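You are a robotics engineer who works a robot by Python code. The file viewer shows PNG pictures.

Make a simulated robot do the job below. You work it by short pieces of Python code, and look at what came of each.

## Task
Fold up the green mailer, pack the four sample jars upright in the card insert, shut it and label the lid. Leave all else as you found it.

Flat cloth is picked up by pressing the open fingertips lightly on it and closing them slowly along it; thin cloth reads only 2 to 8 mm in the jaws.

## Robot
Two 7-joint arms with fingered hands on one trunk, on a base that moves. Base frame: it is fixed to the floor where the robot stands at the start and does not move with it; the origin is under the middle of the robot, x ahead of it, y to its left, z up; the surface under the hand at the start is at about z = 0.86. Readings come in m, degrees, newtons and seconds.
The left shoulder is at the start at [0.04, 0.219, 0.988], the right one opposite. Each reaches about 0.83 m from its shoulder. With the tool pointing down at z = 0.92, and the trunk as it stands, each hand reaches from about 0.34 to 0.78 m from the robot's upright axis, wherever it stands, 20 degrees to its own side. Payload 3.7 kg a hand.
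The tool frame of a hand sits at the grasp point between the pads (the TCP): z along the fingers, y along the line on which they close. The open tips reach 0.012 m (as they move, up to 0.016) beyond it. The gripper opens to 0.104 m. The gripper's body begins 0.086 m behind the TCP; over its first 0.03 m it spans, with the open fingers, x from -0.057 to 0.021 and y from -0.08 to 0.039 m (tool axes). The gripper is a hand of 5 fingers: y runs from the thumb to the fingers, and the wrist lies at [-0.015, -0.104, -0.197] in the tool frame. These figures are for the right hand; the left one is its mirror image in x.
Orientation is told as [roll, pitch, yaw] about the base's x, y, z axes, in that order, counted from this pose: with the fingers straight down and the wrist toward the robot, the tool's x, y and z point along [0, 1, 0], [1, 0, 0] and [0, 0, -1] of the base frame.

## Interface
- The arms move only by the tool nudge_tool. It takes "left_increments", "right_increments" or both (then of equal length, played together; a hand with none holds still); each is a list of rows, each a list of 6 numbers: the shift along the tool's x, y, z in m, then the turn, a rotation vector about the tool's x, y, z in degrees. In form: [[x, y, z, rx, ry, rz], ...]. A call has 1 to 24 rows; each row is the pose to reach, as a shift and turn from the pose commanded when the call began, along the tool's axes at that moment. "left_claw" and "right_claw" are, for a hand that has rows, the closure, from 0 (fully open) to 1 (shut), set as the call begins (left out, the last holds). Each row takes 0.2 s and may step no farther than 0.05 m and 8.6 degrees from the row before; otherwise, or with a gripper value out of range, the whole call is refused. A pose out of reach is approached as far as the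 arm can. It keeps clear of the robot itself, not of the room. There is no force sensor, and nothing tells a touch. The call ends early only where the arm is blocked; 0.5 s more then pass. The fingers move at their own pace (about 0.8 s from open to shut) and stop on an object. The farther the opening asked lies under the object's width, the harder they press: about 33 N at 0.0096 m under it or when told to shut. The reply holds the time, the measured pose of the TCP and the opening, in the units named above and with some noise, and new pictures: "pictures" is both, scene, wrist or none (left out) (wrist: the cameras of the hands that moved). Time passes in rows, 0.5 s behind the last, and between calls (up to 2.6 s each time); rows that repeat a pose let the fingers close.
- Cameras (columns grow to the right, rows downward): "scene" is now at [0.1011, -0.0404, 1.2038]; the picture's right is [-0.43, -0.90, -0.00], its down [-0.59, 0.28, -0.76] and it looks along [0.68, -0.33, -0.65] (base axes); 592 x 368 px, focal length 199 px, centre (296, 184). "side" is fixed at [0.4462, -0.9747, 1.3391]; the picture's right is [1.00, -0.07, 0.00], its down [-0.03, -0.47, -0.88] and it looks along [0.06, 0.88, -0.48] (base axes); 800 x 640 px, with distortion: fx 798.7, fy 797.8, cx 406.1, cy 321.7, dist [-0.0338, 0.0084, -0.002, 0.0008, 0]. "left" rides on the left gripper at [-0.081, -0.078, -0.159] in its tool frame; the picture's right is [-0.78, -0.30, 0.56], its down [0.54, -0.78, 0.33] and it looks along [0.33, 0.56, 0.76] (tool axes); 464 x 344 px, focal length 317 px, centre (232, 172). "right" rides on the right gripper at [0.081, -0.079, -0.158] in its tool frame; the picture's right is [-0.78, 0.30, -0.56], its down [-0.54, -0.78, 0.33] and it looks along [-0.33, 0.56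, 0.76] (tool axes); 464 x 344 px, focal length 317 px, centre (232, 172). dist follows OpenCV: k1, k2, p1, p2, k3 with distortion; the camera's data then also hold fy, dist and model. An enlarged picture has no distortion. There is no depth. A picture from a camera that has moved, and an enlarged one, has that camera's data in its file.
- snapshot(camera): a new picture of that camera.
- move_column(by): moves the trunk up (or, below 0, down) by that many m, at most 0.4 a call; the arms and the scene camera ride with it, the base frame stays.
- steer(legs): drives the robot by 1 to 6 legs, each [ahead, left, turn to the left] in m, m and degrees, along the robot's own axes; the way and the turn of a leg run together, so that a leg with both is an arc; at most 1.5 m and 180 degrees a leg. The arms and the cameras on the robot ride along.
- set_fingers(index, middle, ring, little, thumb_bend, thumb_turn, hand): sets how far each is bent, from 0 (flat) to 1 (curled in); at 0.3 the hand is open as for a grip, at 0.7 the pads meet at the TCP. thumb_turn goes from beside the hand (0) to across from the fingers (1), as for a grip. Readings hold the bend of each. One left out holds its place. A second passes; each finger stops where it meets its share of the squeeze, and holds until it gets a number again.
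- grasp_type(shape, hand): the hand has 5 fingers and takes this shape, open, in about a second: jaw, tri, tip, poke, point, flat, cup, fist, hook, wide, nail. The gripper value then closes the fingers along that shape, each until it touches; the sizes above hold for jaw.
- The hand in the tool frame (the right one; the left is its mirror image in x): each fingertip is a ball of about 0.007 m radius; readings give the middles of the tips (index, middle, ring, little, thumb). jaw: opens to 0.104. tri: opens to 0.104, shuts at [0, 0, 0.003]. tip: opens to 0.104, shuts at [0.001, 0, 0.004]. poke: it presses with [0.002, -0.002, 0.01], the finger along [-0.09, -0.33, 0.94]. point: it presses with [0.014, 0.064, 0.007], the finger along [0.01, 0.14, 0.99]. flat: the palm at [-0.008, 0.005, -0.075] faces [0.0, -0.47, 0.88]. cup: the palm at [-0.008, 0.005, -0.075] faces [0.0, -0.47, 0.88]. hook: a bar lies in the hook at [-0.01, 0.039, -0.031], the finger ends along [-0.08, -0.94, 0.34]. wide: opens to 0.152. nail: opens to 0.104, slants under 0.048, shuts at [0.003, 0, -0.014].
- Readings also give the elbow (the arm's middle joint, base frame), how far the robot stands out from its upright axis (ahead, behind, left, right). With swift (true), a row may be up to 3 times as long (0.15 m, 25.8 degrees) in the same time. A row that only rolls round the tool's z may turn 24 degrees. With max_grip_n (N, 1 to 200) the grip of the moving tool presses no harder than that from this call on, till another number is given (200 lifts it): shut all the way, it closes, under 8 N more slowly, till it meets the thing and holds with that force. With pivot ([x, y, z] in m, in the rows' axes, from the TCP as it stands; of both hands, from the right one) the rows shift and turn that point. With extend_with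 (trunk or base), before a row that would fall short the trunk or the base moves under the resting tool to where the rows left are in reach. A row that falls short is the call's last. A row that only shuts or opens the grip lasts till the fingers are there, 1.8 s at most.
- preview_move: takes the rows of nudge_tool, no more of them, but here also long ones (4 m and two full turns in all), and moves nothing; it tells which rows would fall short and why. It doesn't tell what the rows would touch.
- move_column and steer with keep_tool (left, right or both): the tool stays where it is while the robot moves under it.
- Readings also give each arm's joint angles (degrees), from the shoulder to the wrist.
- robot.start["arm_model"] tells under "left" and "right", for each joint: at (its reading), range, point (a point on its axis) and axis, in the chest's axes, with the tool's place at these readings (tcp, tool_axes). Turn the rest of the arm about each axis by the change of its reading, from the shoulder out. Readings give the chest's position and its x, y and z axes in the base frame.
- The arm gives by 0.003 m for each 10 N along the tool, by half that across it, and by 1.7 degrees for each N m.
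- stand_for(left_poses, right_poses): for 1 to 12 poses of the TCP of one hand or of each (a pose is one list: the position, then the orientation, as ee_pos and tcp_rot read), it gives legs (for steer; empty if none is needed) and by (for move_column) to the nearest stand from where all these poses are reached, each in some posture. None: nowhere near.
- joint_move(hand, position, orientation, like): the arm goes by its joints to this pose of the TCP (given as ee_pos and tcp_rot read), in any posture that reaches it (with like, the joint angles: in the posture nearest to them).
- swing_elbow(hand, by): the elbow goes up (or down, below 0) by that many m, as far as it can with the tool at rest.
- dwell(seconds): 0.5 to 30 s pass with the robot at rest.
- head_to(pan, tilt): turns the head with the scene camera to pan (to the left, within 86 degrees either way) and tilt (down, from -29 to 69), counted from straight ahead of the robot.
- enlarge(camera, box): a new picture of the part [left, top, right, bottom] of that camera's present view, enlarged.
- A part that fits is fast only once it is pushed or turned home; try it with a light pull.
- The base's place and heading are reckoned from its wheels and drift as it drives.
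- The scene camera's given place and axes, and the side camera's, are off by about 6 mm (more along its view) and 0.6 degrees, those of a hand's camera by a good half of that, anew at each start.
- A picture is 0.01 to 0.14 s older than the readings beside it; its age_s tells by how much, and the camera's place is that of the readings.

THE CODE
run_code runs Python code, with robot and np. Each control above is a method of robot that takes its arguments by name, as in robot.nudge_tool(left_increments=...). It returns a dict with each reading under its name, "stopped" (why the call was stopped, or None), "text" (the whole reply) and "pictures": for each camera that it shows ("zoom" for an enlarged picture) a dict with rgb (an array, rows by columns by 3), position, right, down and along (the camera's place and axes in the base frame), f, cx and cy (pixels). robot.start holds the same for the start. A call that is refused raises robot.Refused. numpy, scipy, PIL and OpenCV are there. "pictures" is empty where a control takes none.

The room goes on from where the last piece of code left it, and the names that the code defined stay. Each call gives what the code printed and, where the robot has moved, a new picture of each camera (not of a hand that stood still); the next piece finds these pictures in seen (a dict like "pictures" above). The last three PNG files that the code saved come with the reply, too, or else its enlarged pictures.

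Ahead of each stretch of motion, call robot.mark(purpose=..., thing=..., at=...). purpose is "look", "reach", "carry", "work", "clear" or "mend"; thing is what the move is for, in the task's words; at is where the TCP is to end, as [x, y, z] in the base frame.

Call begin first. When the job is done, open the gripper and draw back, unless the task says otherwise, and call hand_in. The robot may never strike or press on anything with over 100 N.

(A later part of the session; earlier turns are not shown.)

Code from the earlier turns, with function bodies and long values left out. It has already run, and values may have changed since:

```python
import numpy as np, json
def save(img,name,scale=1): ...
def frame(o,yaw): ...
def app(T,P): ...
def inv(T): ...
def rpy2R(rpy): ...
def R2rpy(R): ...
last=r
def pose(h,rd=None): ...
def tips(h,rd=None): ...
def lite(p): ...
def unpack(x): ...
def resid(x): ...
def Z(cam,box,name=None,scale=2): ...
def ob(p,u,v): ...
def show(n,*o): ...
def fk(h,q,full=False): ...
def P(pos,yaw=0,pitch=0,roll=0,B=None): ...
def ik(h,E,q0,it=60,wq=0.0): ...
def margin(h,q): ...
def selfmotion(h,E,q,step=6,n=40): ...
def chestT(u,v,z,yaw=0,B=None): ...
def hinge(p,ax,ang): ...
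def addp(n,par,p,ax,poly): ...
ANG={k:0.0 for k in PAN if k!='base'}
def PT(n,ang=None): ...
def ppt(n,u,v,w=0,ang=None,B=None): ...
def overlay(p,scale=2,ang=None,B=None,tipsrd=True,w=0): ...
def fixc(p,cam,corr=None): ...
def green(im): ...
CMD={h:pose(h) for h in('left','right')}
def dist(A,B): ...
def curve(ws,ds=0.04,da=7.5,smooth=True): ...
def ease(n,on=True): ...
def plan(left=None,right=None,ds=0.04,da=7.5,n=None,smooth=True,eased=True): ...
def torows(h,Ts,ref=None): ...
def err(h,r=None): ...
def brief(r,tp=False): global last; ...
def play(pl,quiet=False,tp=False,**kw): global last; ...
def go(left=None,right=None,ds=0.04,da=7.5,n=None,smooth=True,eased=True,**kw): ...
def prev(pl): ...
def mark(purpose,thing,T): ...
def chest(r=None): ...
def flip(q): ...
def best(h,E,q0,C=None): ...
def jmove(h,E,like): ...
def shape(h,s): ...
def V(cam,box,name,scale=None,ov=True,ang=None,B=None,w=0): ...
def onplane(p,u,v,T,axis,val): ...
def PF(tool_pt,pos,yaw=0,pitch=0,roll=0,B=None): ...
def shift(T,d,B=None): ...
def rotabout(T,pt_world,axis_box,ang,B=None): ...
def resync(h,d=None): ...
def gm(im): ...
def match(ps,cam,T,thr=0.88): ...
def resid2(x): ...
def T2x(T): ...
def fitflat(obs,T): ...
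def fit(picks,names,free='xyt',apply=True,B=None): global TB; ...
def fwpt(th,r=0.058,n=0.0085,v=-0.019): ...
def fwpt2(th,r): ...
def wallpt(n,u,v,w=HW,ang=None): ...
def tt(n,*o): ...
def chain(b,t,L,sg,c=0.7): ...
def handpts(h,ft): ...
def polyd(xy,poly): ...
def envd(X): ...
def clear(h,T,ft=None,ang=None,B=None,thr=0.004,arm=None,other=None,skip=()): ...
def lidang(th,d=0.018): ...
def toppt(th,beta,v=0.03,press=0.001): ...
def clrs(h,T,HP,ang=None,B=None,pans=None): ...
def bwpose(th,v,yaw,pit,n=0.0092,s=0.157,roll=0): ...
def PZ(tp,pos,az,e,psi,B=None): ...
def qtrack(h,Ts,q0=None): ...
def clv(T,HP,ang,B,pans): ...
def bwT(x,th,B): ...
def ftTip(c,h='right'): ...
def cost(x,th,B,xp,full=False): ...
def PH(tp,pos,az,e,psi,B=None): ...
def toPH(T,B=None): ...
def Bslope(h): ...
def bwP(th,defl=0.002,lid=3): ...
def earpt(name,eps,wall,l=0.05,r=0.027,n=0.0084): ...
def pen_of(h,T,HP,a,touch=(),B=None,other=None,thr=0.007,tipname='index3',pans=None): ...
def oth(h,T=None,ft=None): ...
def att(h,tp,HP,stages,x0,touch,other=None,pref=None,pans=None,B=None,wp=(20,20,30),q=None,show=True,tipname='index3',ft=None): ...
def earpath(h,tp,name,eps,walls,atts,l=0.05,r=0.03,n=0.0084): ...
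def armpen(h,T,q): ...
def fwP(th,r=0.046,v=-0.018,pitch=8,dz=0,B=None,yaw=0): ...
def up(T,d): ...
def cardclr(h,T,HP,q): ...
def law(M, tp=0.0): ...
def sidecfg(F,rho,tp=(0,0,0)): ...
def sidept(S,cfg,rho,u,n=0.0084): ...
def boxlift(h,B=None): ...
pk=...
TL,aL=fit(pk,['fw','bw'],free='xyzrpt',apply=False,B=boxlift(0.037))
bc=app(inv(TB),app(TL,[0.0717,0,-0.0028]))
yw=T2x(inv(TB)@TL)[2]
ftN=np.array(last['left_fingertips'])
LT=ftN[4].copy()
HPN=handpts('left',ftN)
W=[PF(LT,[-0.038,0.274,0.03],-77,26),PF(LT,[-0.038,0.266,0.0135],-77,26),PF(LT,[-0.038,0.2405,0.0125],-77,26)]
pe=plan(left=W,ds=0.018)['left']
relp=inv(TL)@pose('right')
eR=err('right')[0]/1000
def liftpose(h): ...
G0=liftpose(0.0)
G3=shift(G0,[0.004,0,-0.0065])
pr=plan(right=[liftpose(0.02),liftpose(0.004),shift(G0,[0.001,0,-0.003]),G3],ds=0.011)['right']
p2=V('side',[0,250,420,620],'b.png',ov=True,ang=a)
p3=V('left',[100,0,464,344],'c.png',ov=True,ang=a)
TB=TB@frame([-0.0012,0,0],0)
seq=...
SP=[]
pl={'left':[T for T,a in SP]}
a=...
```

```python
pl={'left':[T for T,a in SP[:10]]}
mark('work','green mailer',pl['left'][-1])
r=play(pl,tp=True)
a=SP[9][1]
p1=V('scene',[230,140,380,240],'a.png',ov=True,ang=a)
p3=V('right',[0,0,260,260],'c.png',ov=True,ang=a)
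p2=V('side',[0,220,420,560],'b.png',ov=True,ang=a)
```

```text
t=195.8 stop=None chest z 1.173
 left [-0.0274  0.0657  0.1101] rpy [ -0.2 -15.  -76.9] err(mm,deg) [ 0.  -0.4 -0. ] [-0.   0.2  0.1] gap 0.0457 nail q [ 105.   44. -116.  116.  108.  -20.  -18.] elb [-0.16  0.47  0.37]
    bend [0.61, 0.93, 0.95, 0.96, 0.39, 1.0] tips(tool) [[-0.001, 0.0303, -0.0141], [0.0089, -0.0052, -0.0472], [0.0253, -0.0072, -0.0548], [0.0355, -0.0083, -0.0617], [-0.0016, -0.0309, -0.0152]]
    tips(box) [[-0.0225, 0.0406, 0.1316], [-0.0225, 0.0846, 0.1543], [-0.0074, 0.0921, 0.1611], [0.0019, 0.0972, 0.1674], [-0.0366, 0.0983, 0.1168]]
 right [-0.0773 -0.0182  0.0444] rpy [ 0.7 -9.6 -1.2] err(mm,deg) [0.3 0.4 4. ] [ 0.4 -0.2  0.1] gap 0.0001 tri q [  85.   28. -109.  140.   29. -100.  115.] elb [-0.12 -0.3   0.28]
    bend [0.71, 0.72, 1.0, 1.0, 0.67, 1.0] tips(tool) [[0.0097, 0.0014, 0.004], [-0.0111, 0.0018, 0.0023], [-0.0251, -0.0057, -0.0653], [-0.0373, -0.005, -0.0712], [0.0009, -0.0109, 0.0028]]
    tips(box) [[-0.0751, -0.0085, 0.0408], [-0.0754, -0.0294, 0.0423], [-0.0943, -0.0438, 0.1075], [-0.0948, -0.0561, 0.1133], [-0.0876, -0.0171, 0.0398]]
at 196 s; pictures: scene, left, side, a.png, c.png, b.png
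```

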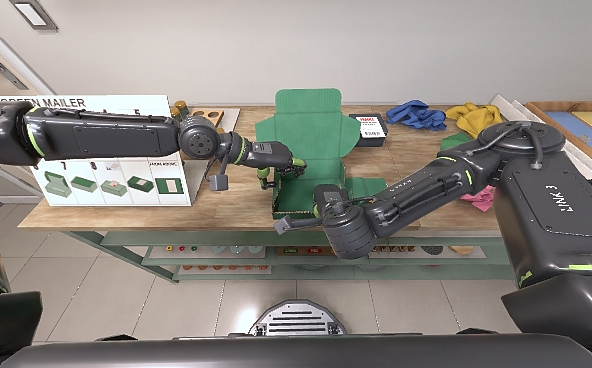

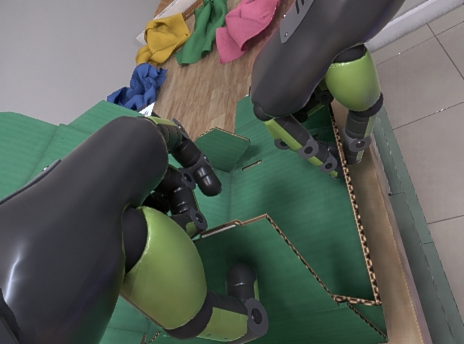

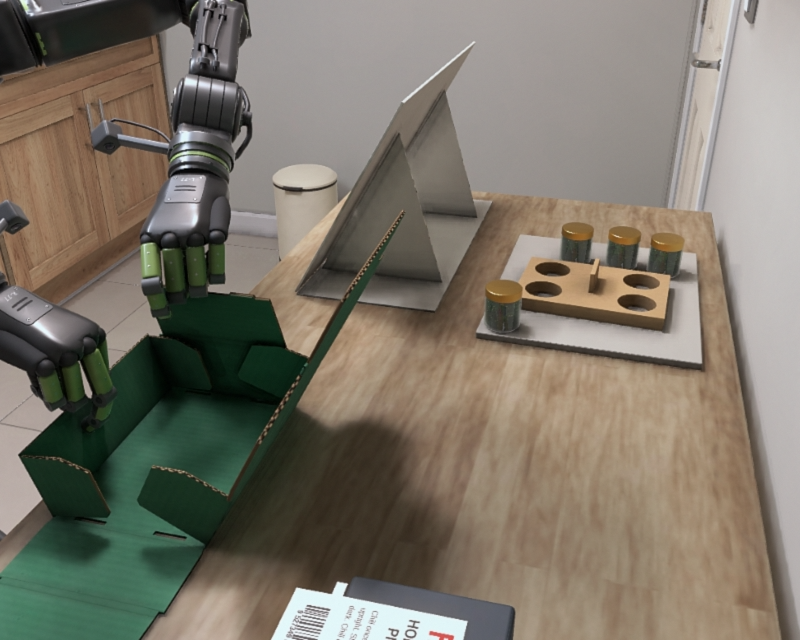

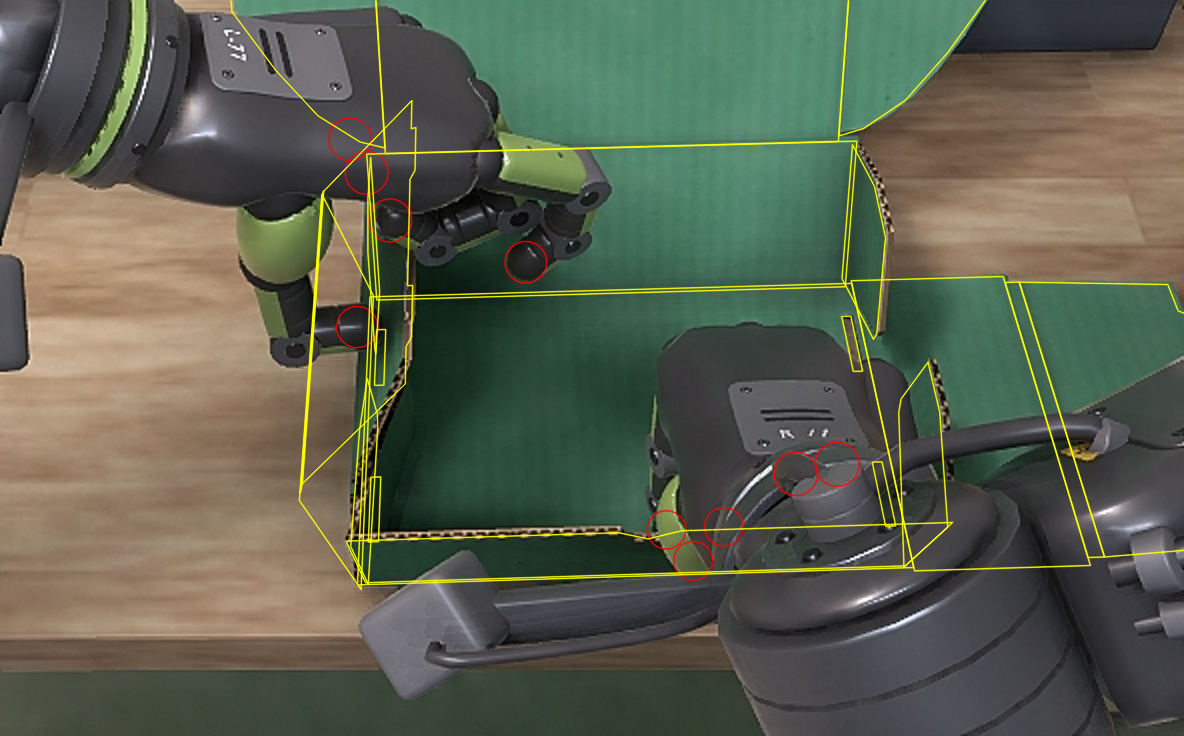

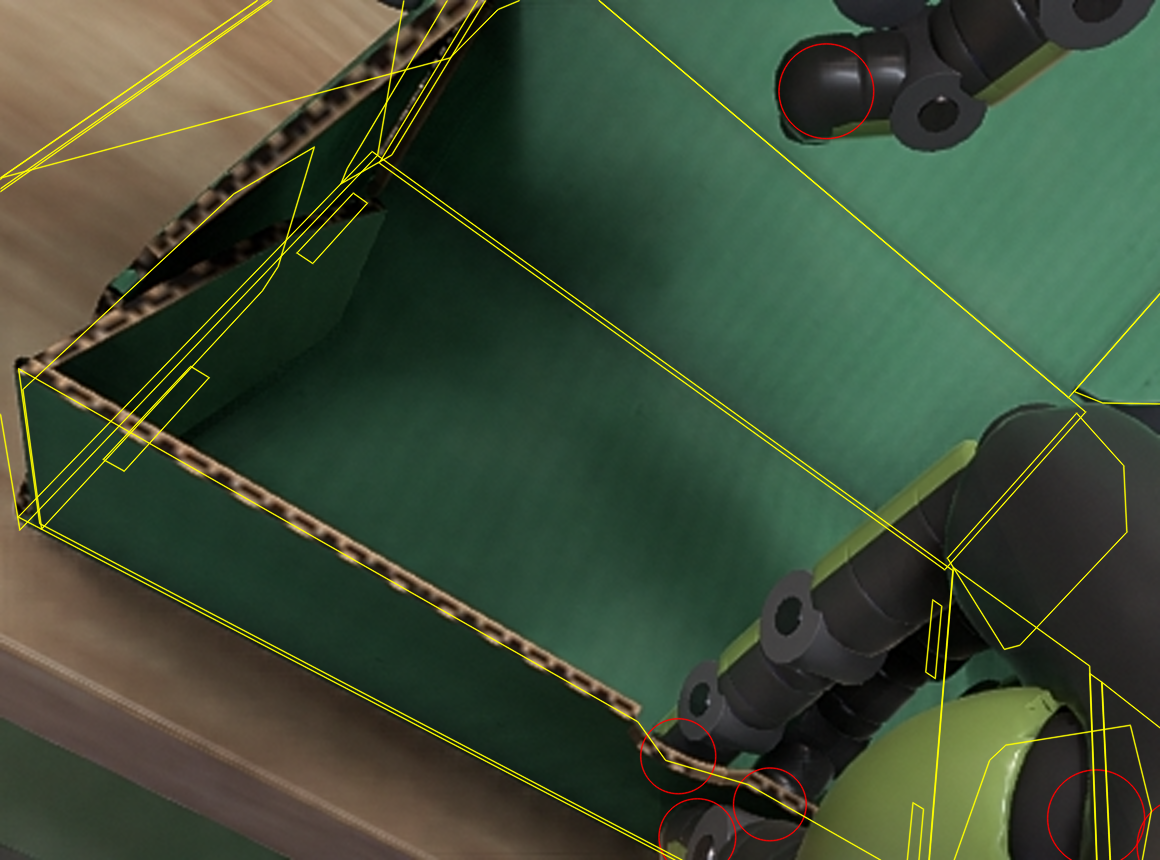

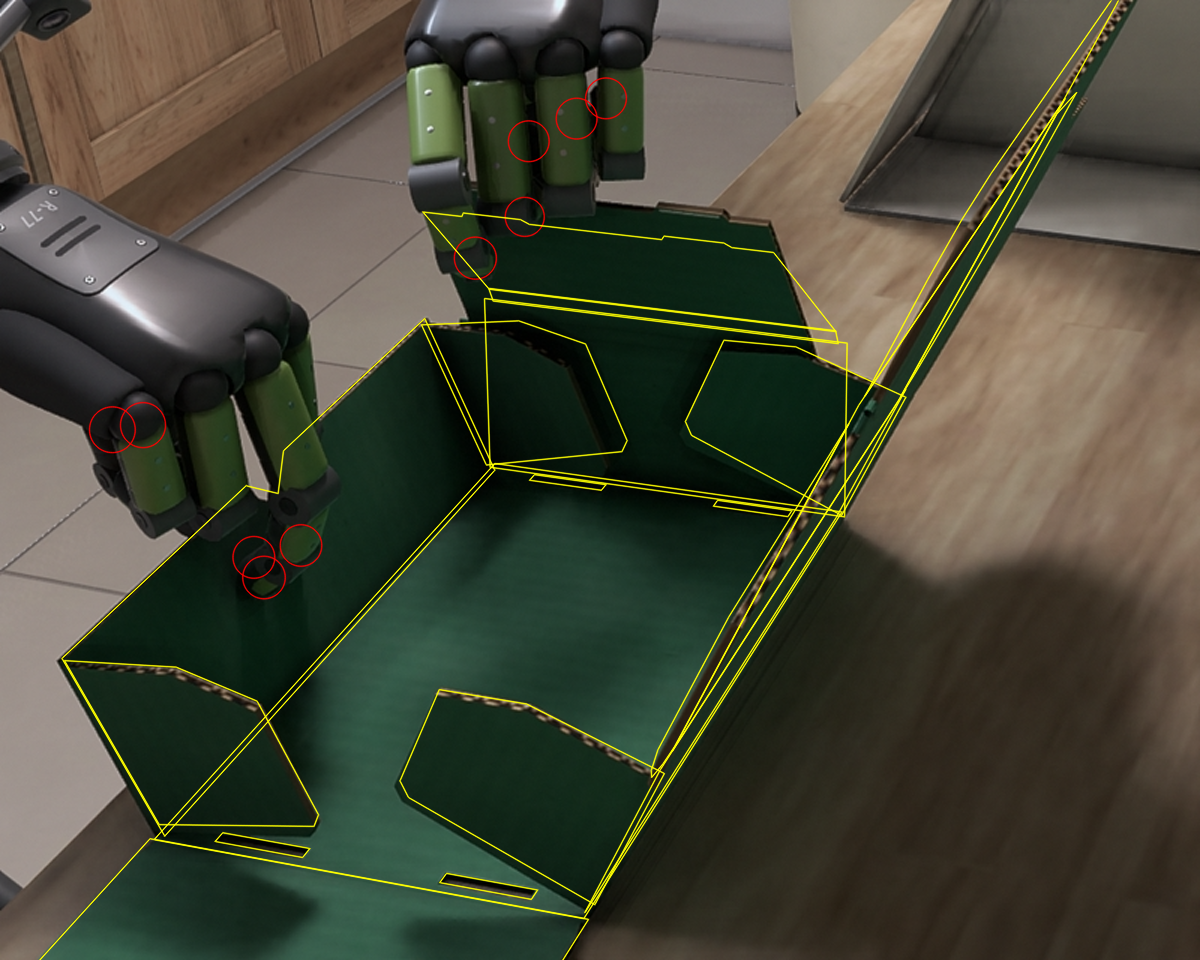

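```python
p4=V('left',[130,130,464,344],'c.png',ov=False)
```

```text
at 196 s; pictures: c.png
```

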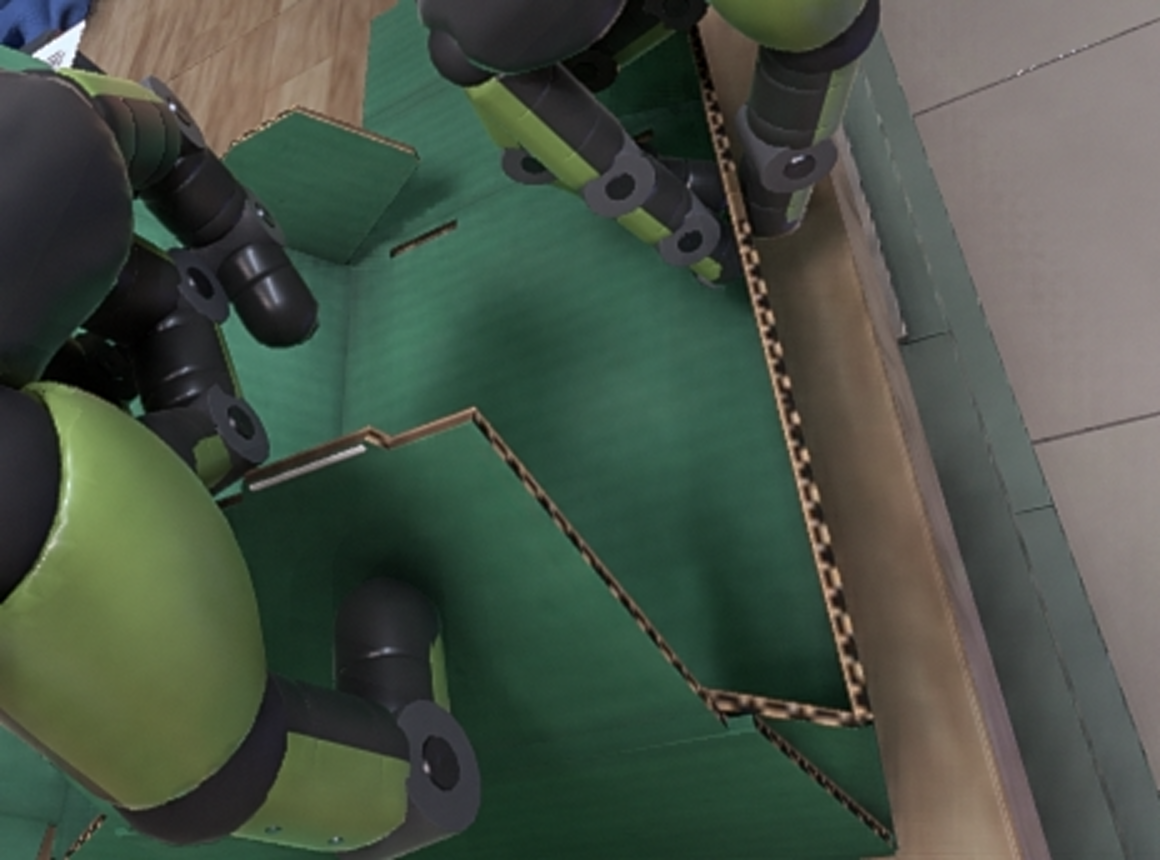

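```python
ANG.update(swL=92,stL=10,iwL=8,feL=105)
pk=[(p2,488,885,'base',0.038,-0.1021,0),(p2,263,845,'base',-0.038,-0.1021,0),(p4,423,240,'base',0.038,-0.1021,0),(p4,894,845,'swL',-0.0732,0.1081,-0.0014),
(p4,475,413,'iwL',-0.0659,0.2493,-0.0014),(p4,757,719,'swL',-0.0732,0.1768,-0.0014),(p2,772,225,'iwL',0.0659,0.2493,-0.0014),(p1,408,383,'iwL',-0.0659,0.2493,-0.0014),
(p4,862,719,'fw',-0.1397,0.1051,-0.0014),(p2,61,660,'fw',-0.1397,-0.1051,-0.0014),(p2,652,773,'bw',0.1399,-0.1051,-0.0014),(p2,572,363,'feL',-0.1217,0.1726,-0.0014),(p3,383,208,'feL',-0.1217,0.1726,-0.0014),(p2,723,342,'beL',0.1217,0.1726,-0.0014)]
fit(pk,['fw','bw','swL','stL','iwL','feL','beL'])
save(overlay(p4,2.5),'c.png');save(overlay(p2,1.5),'b.png')
print(np.round(app(inv(TB@PT('iwL')),tips('left')[4]),4))
```

```text
base {'x': np.float64(0.0003), 'y': np.float64(-0.0002), 't': np.float64(-0.3001)} in TW [-0.0573 -0.0494  0.757 ] {'fw': 75.2, 'bw': 64.6, 'swL': 93.3, 'stL': -22.8, 'iwL': 43.0, 'feL': 105.5, 'beL': 92.5} res mm [-0.2  0.2 -0.3 -0.4 -0.2 -1.3  0.7 -0.1 -0.2 -0.2 -1.2  0.2 -0.4  1.  -0.7 -6.4 -0.2 -0.5  0.1 -0.8  1.1 -0.8 -1.   0.8 -0.4 -0.8 -0.6 -0.4]
[-0.0374  0.2263 -0.0115]
at 196 s; pictures: c.png, b.png
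```

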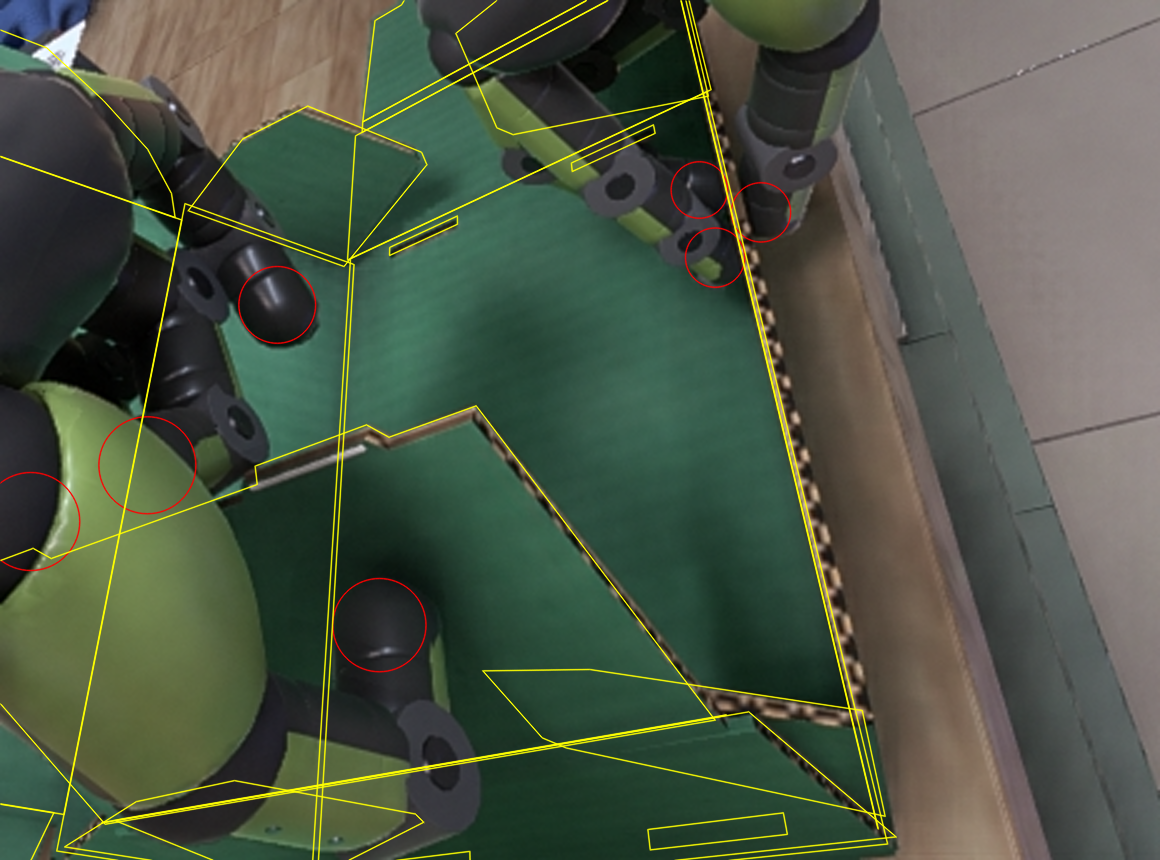

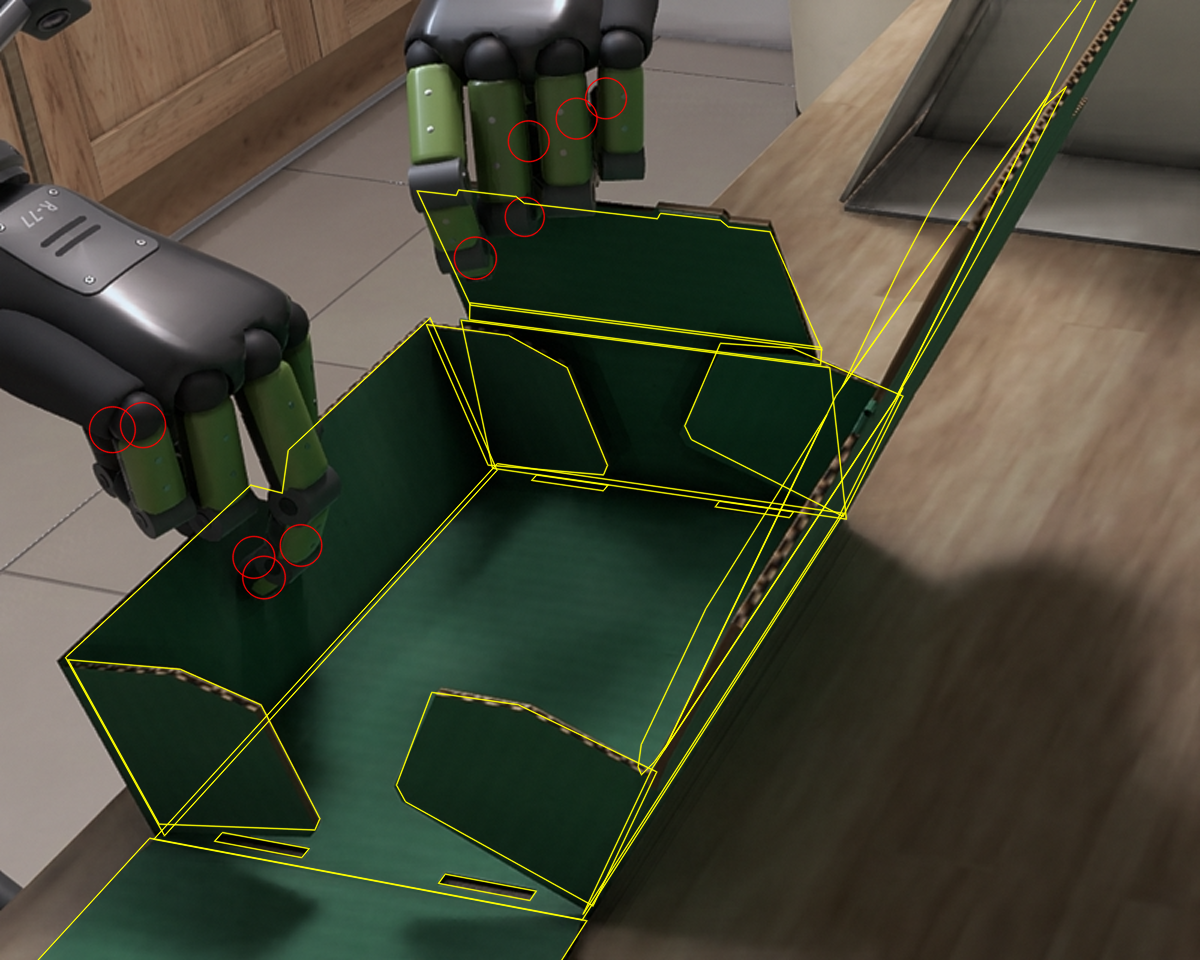

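```python
ANG.update(swL=92,stL=10,iwL=10,feL=95,bw=63.5,fw=74)
ease_=[]
for cfg,pit in [((88,5,4),16),((76,3,2),18),((64,2,1),20),((52,1,1),22),((42,0,0),24),((36,0,0),25)]:
    pos,a=sidept('L',cfg,0.046,-0.036);ease_.append(PF(LT,pos,-77,pit))
LJ=np.array([-0.006,0.059,0.003])
LW=PF(LJ,[-0.03,0.240,0.088],-72,34)
Wl=ease_[1::2]+[PF(LT,[-0.04,0.236,0.075],-76,27),PF(LT,[-0.045,0.262,0.098],-74,30),PF(LT,[-0.05,0.295,0.085],-72,33),LW]
pe=plan(left=Wl,ds=0.024)['left']
for T,(q,e) in zip(pe,qtrack('left',pe)): print(np.round(app(inv(TB)@T,LT),3),np.round(q),cardclr('left',T,HPN,q),clear('left',T,ftN,ang={'swL':42,'stL':0,'iwL':0},arm=q,thr=0.004),'|50',clear('left',T,ftN,ang={'swL':50,'stL':0,'iwL':0},arm=q,thr=0.004))
ftJL=np.array([[-0.006,0.059,0.003],[0.011,0.059,0.004],[0.028,0.06,0],[0.043,0.057,-0.019],[0,-0.06,0.002]]);HPJ=handpts('left',ftJL)
print(cardclr('left',LW,HPJ,q),clear('left',LW,ftJL,ang={'swL':42,'stL':0,'iwL':0},thr=0.02))
ftW=np.array([[0.0117,0.0987,-0.0266],[-0.01,-0.004,-0.057],[-0.025,-0.0057,-0.065],[-0.037,-0.005,-0.071],[0,-0.094,-0.02]])
WH=PZ([0,0,-0.02],[0.005,-0.15,0.085],90,42,90)
print(toPH(WH),best('right',WH,last['right_joint angles']))
Wr=[shift(CMD['right'],[-0.003,0,0.04]),shift(CMD['right'],[0,-0.03,0.085]),WH]
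pr=plan(right=Wr,ds=0.03,da=8)['right']
ftT=np.array([[0.0098,0.0576,0.0028],[-0.0078,0.0595,0.0039],[-0.0254,-0.0057,-0.065],[-0.037,-0.005,-0.071],[0.0009,-0.0593,0.0018]])
for T,(q,e) in zip(pr,qtrack('right',pr)): print(np.round(app(inv(TB),T[:3,3]),3),np.round(q),clear('right',T,ftT,ang={'swL':42},arm=q,thr=0.008))
print(clear('right',WH,ftW,thr=0.02))
```

```text
[-0.037  0.109  0.117] [ 104.   46. -115.  117.  110.  -21.  -21.] 142  |50 
[-0.036  0.133  0.116] [ 100.   52. -111.  117.  114.  -24.  -30.] 127  |50 
[-0.036  0.156  0.112] [  96.   57. -108.  117.  119.  -26.  -39.] 112  |50 
[-0.036  0.177  0.099] [  91.   61. -104.  116.  124.  -27.  -48.] 96 iwL:thumb2+2,thumb3+3 |50 iwL:thumb1+3,thumb2-6,thumb3-8
[-0.036  0.195  0.082] [  84.   65. -101.  115.  130.  -28.  -59.] 83 iwL:thumb1+3,thumb2-1,thumb3-8 |50 iwL:thumb3+4
[-0.036  0.21   0.063] [ 77.  67. -97. 113. 137. -29. -69.] 72 iwL:ring2+1,ring3+2,little2+2,little3+3 |50 iwL:middle2-8,middle3-7,ring1+3,ring2-8,ring3-0,little1-1,little2-8,little3+1
[-0.039  0.231  0.072] [ 75.  71. -94. 113. 141. -32. -74.] 74 iwL:middle2-1,middle3+0 |50 iwL:index3+2,middle1+1,middle2-7,ring1-3,ring2-2
[-0.042  0.248  0.088] [ 75.  75. -92. 113. 145. -34. -77.] 79  |50 iwL:index3+0
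[-0.046  0.266  0.098] [ 73.  78. -90. 113. 150. -36. -81.] 76  |50 
[-0.049  0.288  0.089] [ 70.  81. -88. 112. 157. -38. -90.] 63  |50 
[-0.051  0.306  0.076] [ 67.  82. -88. 109. 162. -40. -97.] 50  |50 
[-0.051  0.317  0.061] [  63.   82.  -87.  106.  164.  -42. -101.] 38  |50 
[-0.051  0.322  0.053] [  57.   82.  -81.  105.  164.  -43. -103.] 33  |50 
31 table:thumb3+17; iwL:index3+17
[43.6 31.8 61. ] (array([  91.6859,   74.0466, -116.3929,  117.7586,   76.7272,  -10.2452,   63.3977]), np.float64(26.24138806656181))
[-0.079 -0.019  0.054] [  86.   28. -108.  140.   30. -100.  114.] 
[-0.081 -0.019  0.082] [  89.   29. -103.  142.   36. -101.  113.] 
[-0.08  -0.033  0.113] [  94.   32.  -99.  144.   43. -101.  110.] 
[-0.077 -0.052  0.125] [ 97.  38. -98. 144.  47. -96. 107.] 
[-0.072 -0.066  0.125] [ 96.  49. -97. 144.  47. -83. 102.] 
[-0.063 -0.081  0.123] [ 93.  61. -97. 144.  45. -69.  98.] 
[-0.051 -0.095  0.118] [ 90.  70. -97. 142.  43. -56.  96.] 
[-0.036 -0.109  0.11 ] [ 87.  75. -99. 137.  47. -42.  90.] 
[-0.018 -0.122  0.095] [  85.   77. -101.  129.   54.  -28.   83.] 
[-0.003 -0.131  0.08 ] [  84.   76. -105.  122.   66.  -17.   72.] 
[ 0.005 -0.135  0.072] [  85.   75. -109.  118.   77.  -12.   62.] 
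lfR:index3+9
at 196 s; pictures: none, as the robot has not moved
```

```python
def hookP(cfg,rho,pit): return PF(LT,sidept('L',cfg,rho,-0.036)[0],-77,pit)
LW=PF(LJ,[-0.03,0.240,0.090],-72,32)
Wl=[hookP((78,3,2),0.048,18),hookP((62,1,1),0.053,22),hookP((48,0,0),0.058,25),hookP((39,0,0),0.064,26),PF(LT,[-0.04,0.245,0.088],-76,28),PF(LT,[-0.045,0.272,0.096],-74,30),LW]
pe=plan(left=Wl,ds=0.024)['left']
for T,(q,e) in zip(pe,qtrack('left',pe)): print(np.round(app(inv(TB)@T,LT),3),np.round(q),cardclr('left',T,HPN,q),clear('left',T,ftN,ang={'swL':42,'stL':0,'iwL':0},arm=q,thr=0.004),'|50',clear('left',T,ftN,ang={'swL':50,'stL':0,'iwL':0},arm=q,thr=0.004))
WH=PZ([0,0,-0.02],[0.003,-0.15,0.08],92,46,90)
Wr=[shift(CMD['right'],[-0.002,-0.004,0.04]),shift(CMD['right'],[0.006,-0.04,0.075]),WH]
pr=plan(right=Wr,ds=0.03,da=8)['right']
for T,(q,e) in zip(pr,qtrack('right',pr)): print(np.round(app(inv(TB),T[:3,3]),3),np.round(q),clear('right',T,ftT,ang={'swL':42},arm=q,thr=0.008))
prev({'left':pe});prev({'right':pr})
```

```text
[-0.037  0.109  0.119] [ 104.   46. -115.  117.  110.  -21.  -21.] 143  |50 
[-0.036  0.133  0.119] [ 101.   52. -111.  117.  115.  -24.  -30.] 127  |50 
[-0.036  0.156  0.115] [  96.   58. -107.  117.  120.  -26.  -40.] 111  |50 
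[-0.036  0.179  0.107] [  90.   63. -102.  117.  127.  -28.  -51.] 98  |50 iwL:thumb2-7,thumb3-8
[-0.036  0.2    0.094] [ 84.  66. -98. 115. 133. -30. -61.] 87 iwL:thumb2-2,thumb3-8 |50 iwL:thumb3-1
[-0.036  0.22   0.08 ] [ 78.  69. -95. 113. 139. -32. -70.] 79  |50 iwL:middle2-6,middle3-5,ring2+2
[-0.039  0.241  0.087] [ 76.  73. -93. 113. 144. -34. -75.] 78  |50 
[-0.043  0.263  0.095] [ 75.  77. -91. 113. 148. -37. -80.] 75  |50 
[-0.047  0.284  0.094] [ 73.  80. -90. 112. 152. -39. -84.] 67  |50 
[-0.049  0.303  0.083] [ 70.  82. -89. 110. 156. -41. -91.] 54  |50 
[-0.051  0.317  0.067] [ 68.  82. -90. 107. 160. -42. -97.] 41  |50 
[-0.052  0.323  0.058] [  66.   82.  -90.  106.  162.  -42. -100.] 35  |50 
[-0.079 -0.019  0.054] [  86.   28. -108.  140.   30. -100.  114.] 
[-0.08  -0.023  0.08 ] [  89.   29. -104.  142.   36. -101.  113.] 
[-0.077 -0.039  0.104] [  93.   34. -101.  144.   41.  -99.  110.] 
[-0.071 -0.06   0.115] [  96.   40. -100.  144.   44.  -94.  106.] 
[-0.064 -0.076  0.115] [  95.   51. -100.  144.   43.  -81.  101.] 
[-0.055 -0.09   0.113] [  93.   62. -100.  144.   42.  -69.   97.] 
[-0.044 -0.104  0.109] [  91.   69. -100.  140.   44.  -55.   92.] 
[-0.031 -0.116  0.101] [  89.   74. -101.  135.   49.  -42.   87.] 
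[-0.016 -0.127  0.088] [  87.   76. -103.  128.   56.  -29.   79.] 
[-0.004 -0.133  0.074] [  86.   75. -107.  121.   67.  -20.   69.] 
[ 0.003 -0.136  0.066] [  86.   74. -109.  118.   76.  -16.   60.] 
12 rows; every row is in reach
left fingertips at the last pose, as now bent (base frame): [[0.328, -0.077, 0.952], [0.338, -0.03, 0.962], [0.354, -0.024, 0.967], [0.365, -0.019, 0.973], [0.327, -0.024, 0.921]]
11 rows; right hand would fall short: row 4, 5, 6, 7 (row 4: joint 4 at its end (1 is at the shoulder); short by 0.027 m and 1.0 degrees; another posture of the arm reaches the last pose; with extend_with the robot looks for a place from which the rows are in reach)
right fingertips at the last pose, as now bent (base frame): [[0.244, -0.47, 0.932], [0.241, -0.486, 0.919], [0.219, -0.538, 0.957], [0.215, -0.551, 0.953], [0.231, -0.474, 0.926]]
at 196 s; pictures: scene, side
```

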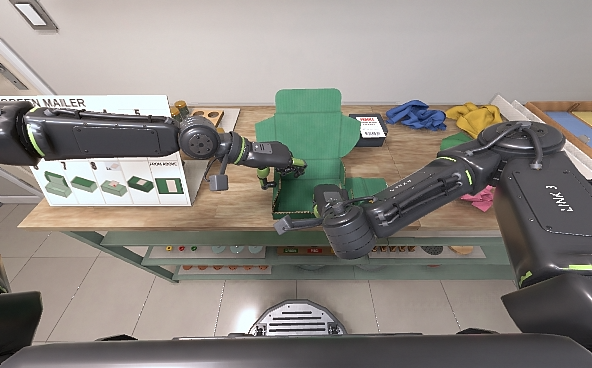

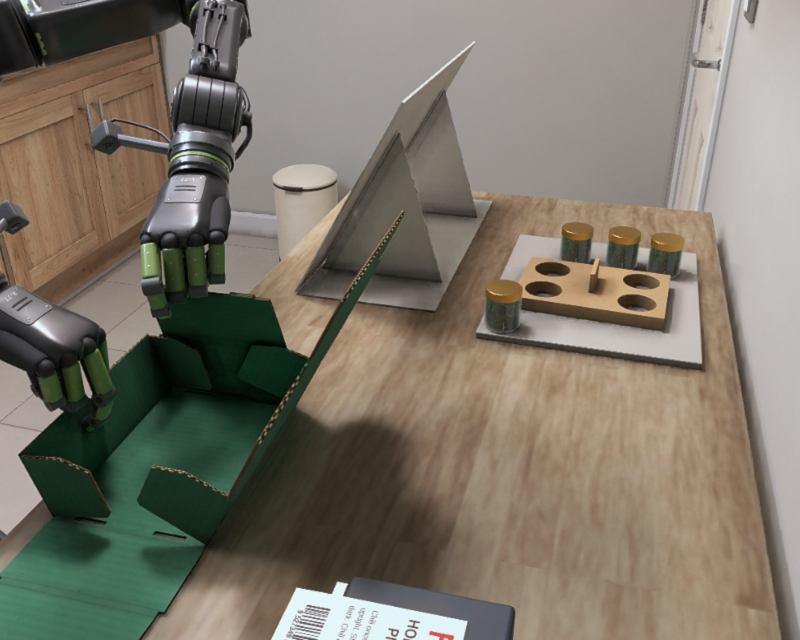

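```python
Wl=[hookP((78,3,2),0.048,18),hookP((62,1,1),0.053,22),hookP((48,0,0),0.060,25),PF(LT,[-0.038,0.232,0.093],-77,27),PF(LT,[-0.042,0.262,0.102],-75,29),PF(LT,[-0.047,0.295,0.088],-73,31),LW]
pe=plan(left=Wl,ds=0.024)['left']
for T,(q,e) in zip(pe,qtrack('left',pe)): print(np.round(app(inv(TB)@T,LT),3),cardclr('left',T,HPN,q),clear('left',T,ftN,ang={'swL':42,'stL':0,'iwL':0},arm=q,thr=0.004),'|50',clear('left',T,ftN,ang={'swL':50,'stL':0,'iwL':0},arm=q,thr=0.004))
Wr=[P([-0.072,-0.02,0.078],0,3),P([-0.04,-0.04,0.103],6,-3),PH([0,0,0],[-0.008,-0.10,0.098],26,43,30),WH]
pr=plan(right=Wr,ds=0.03,da=8)['right']
for T,(q,e) in zip(pr,qtrack('right',pr)): print(np.round(app(inv(TB),T[:3,3]),3),np.round(q),clear('right',T,ftT,ang={'swL':42},arm=q,thr=0.008))
prev({'right':pr})
```

```text
[-0.037  0.109  0.118] 143  |50 
[-0.036  0.132  0.119] 128  |50 
[-0.036  0.156  0.115] 112  |50 
[-0.036  0.178  0.107] 98  |50 iwL:thumb2-8,thumb3-8
[-0.036  0.199  0.095] 87 iwL:thumb2-3,thumb3-8 |50 iwL:thumb3-1
[-0.037  0.222  0.093] 85 iwL:thumb3-2 |50 
[-0.04   0.245  0.097] 81  |50 
[-0.043  0.266  0.102] 75  |50 
[-0.046  0.288  0.092] 63  |50 
[-0.049  0.306  0.079] 50  |50 
[-0.051  0.318  0.065] 39  |50 
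[-0.052  0.323  0.058] 35  |50 
[-0.077 -0.019  0.056] [  87.   29. -106.  139.   34.  -98.  112.] 
[-0.07  -0.021  0.082] [  91.   32. -100.  137.   46.  -93.  106.] 
[-0.047 -0.034  0.101] [ 95.  38. -98. 133.  54. -85.  93.] 
[-0.03  -0.052  0.103] [ 94.  45. -97. 132.  54. -76.  88.] 
[-0.018 -0.075  0.101] [ 91.  55. -96. 132.  50. -66.  86.] 
[-0.009 -0.096  0.099] [ 87.  64. -96. 132.  47. -54.  84.] 
[-0.004 -0.112  0.093] [ 84.  69. -96. 129.  51. -42.  81.] 
[ 0.001 -0.125  0.082] [ 82.  73. -98. 124.  59. -30.  74.] 
[ 0.002 -0.133  0.071] [  81.   74. -101.  120.   69.  -21.   65.] 
[ 0.003 -0.136  0.066] [  81.   75. -102.  118.   77.  -17.   59.] 
10 rows; every row is in reach
right fingertips at the last pose, as now bent (base frame): [[0.244, -0.47, 0.932], [0.241, -0.486, 0.919], [0.219, -0.538, 0.957], [0.215, -0.551, 0.953], [0.231, -0.474, 0.926]]
at 196 s; pictures: scene, side
```

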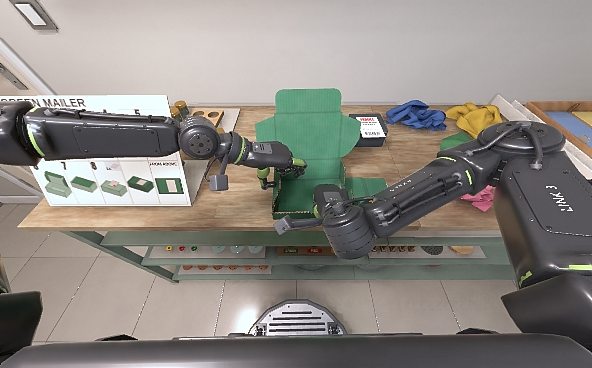

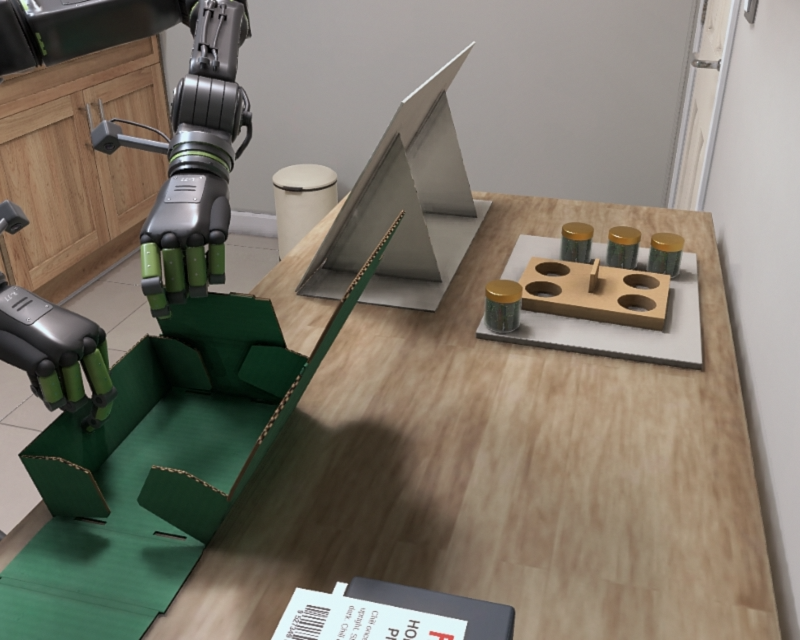

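```python
mark('clear','green mailer',LW)
play({'left':pe[:5]},quiet=True)
pr2=[shift(CMD['right'],[0,0,0.003])]*2+pr;pl2=pe[5:]+[pe[-1]]*(len(pr2)-len(pe[5:]))
mark('reach','green mailer',WH)
r=play({'left':pl2,'right':pr2},right_claw=0.3,max_grip_n=6,quiet=True)
robot.set_fingers(index=0.0,middle=1.0,ring=1.0,little=1.0,thumb_bend=0.0,thumb_turn=1.0,hand='right')
r=shape('left','jaw')
ANG.update(swL=42,stL=0,iwL=0)
p1=V('scene',[230,130,420,250],'a.png',ov=True)
p3=V('right',[60,0,464,344],'c.png',ov=True)
p2=V('side',[0,250,480,640],'b.png',ov=True)
```

```text
t=203.1 stop=None chest z 1.172
 left [-0.0423  0.2897  0.0603] rpy [ -0.1 -31.9 -72.2] err(mm,deg) [-2.1 -1.2 -1. ] [ 0.1  0.1 -0.2] gap 0.0990 jaw q [ 62.  83. -86. 107. 161. -42. -99.] elb [-0.34  0.58  0.28]
    bend [0.31, 0.34, 0.36, 0.41, 0.31, 0.97] tips(tool) [[-0.0062, 0.0581, 0.0034], [0.0108, 0.0545, 0.0038], [0.0264, 0.0502, 0.0023], [0.044, 0.0466, -0.014], [-0.0019, -0.058, 0.0026]]
    tips(box) [[-0.0325, 0.2392, 0.0881], [-0.0172, 0.2471, 0.0859], [-0.0037, 0.2561, 0.0848], [0.0095, 0.2726, 0.0967], [-0.0588, 0.3347, 0.0274]]
 right [ 0.0047 -0.1355  0.067 ] rpy [44.1  0.2  1.8] err(mm,deg) [2.2 0.6 1.4] [ 0.1  0.2 -0.2] gap 0.1299 fingers q [ 77.  74. -98. 118.  76. -19.  60.] elb [-0.31 -0.47  0.28]
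    bend [0.24, 0.68, 1.0, 1.0, 0.02, 1.0] tips(tool) [[0.0094, 0.0703, -0.0042], [-0.0096, 0.0164, -0.0045], [-0.0249, -0.01, -0.0627], [-0.0368, -0.0099, -0.0673], [0.003, -0.0748, -0.0055]]
    tips(box) [[0.0749, -0.1295, 0.0763], [0.0214, -0.145, 0.0635], [-0.0032, -0.1973, 0.0947], [-0.0027, -0.2091, 0.0897], [-0.07, -0.1396, 0.0733]]
at 203 s; pictures: scene, right, left, side, a.png, c.png, b.png
```

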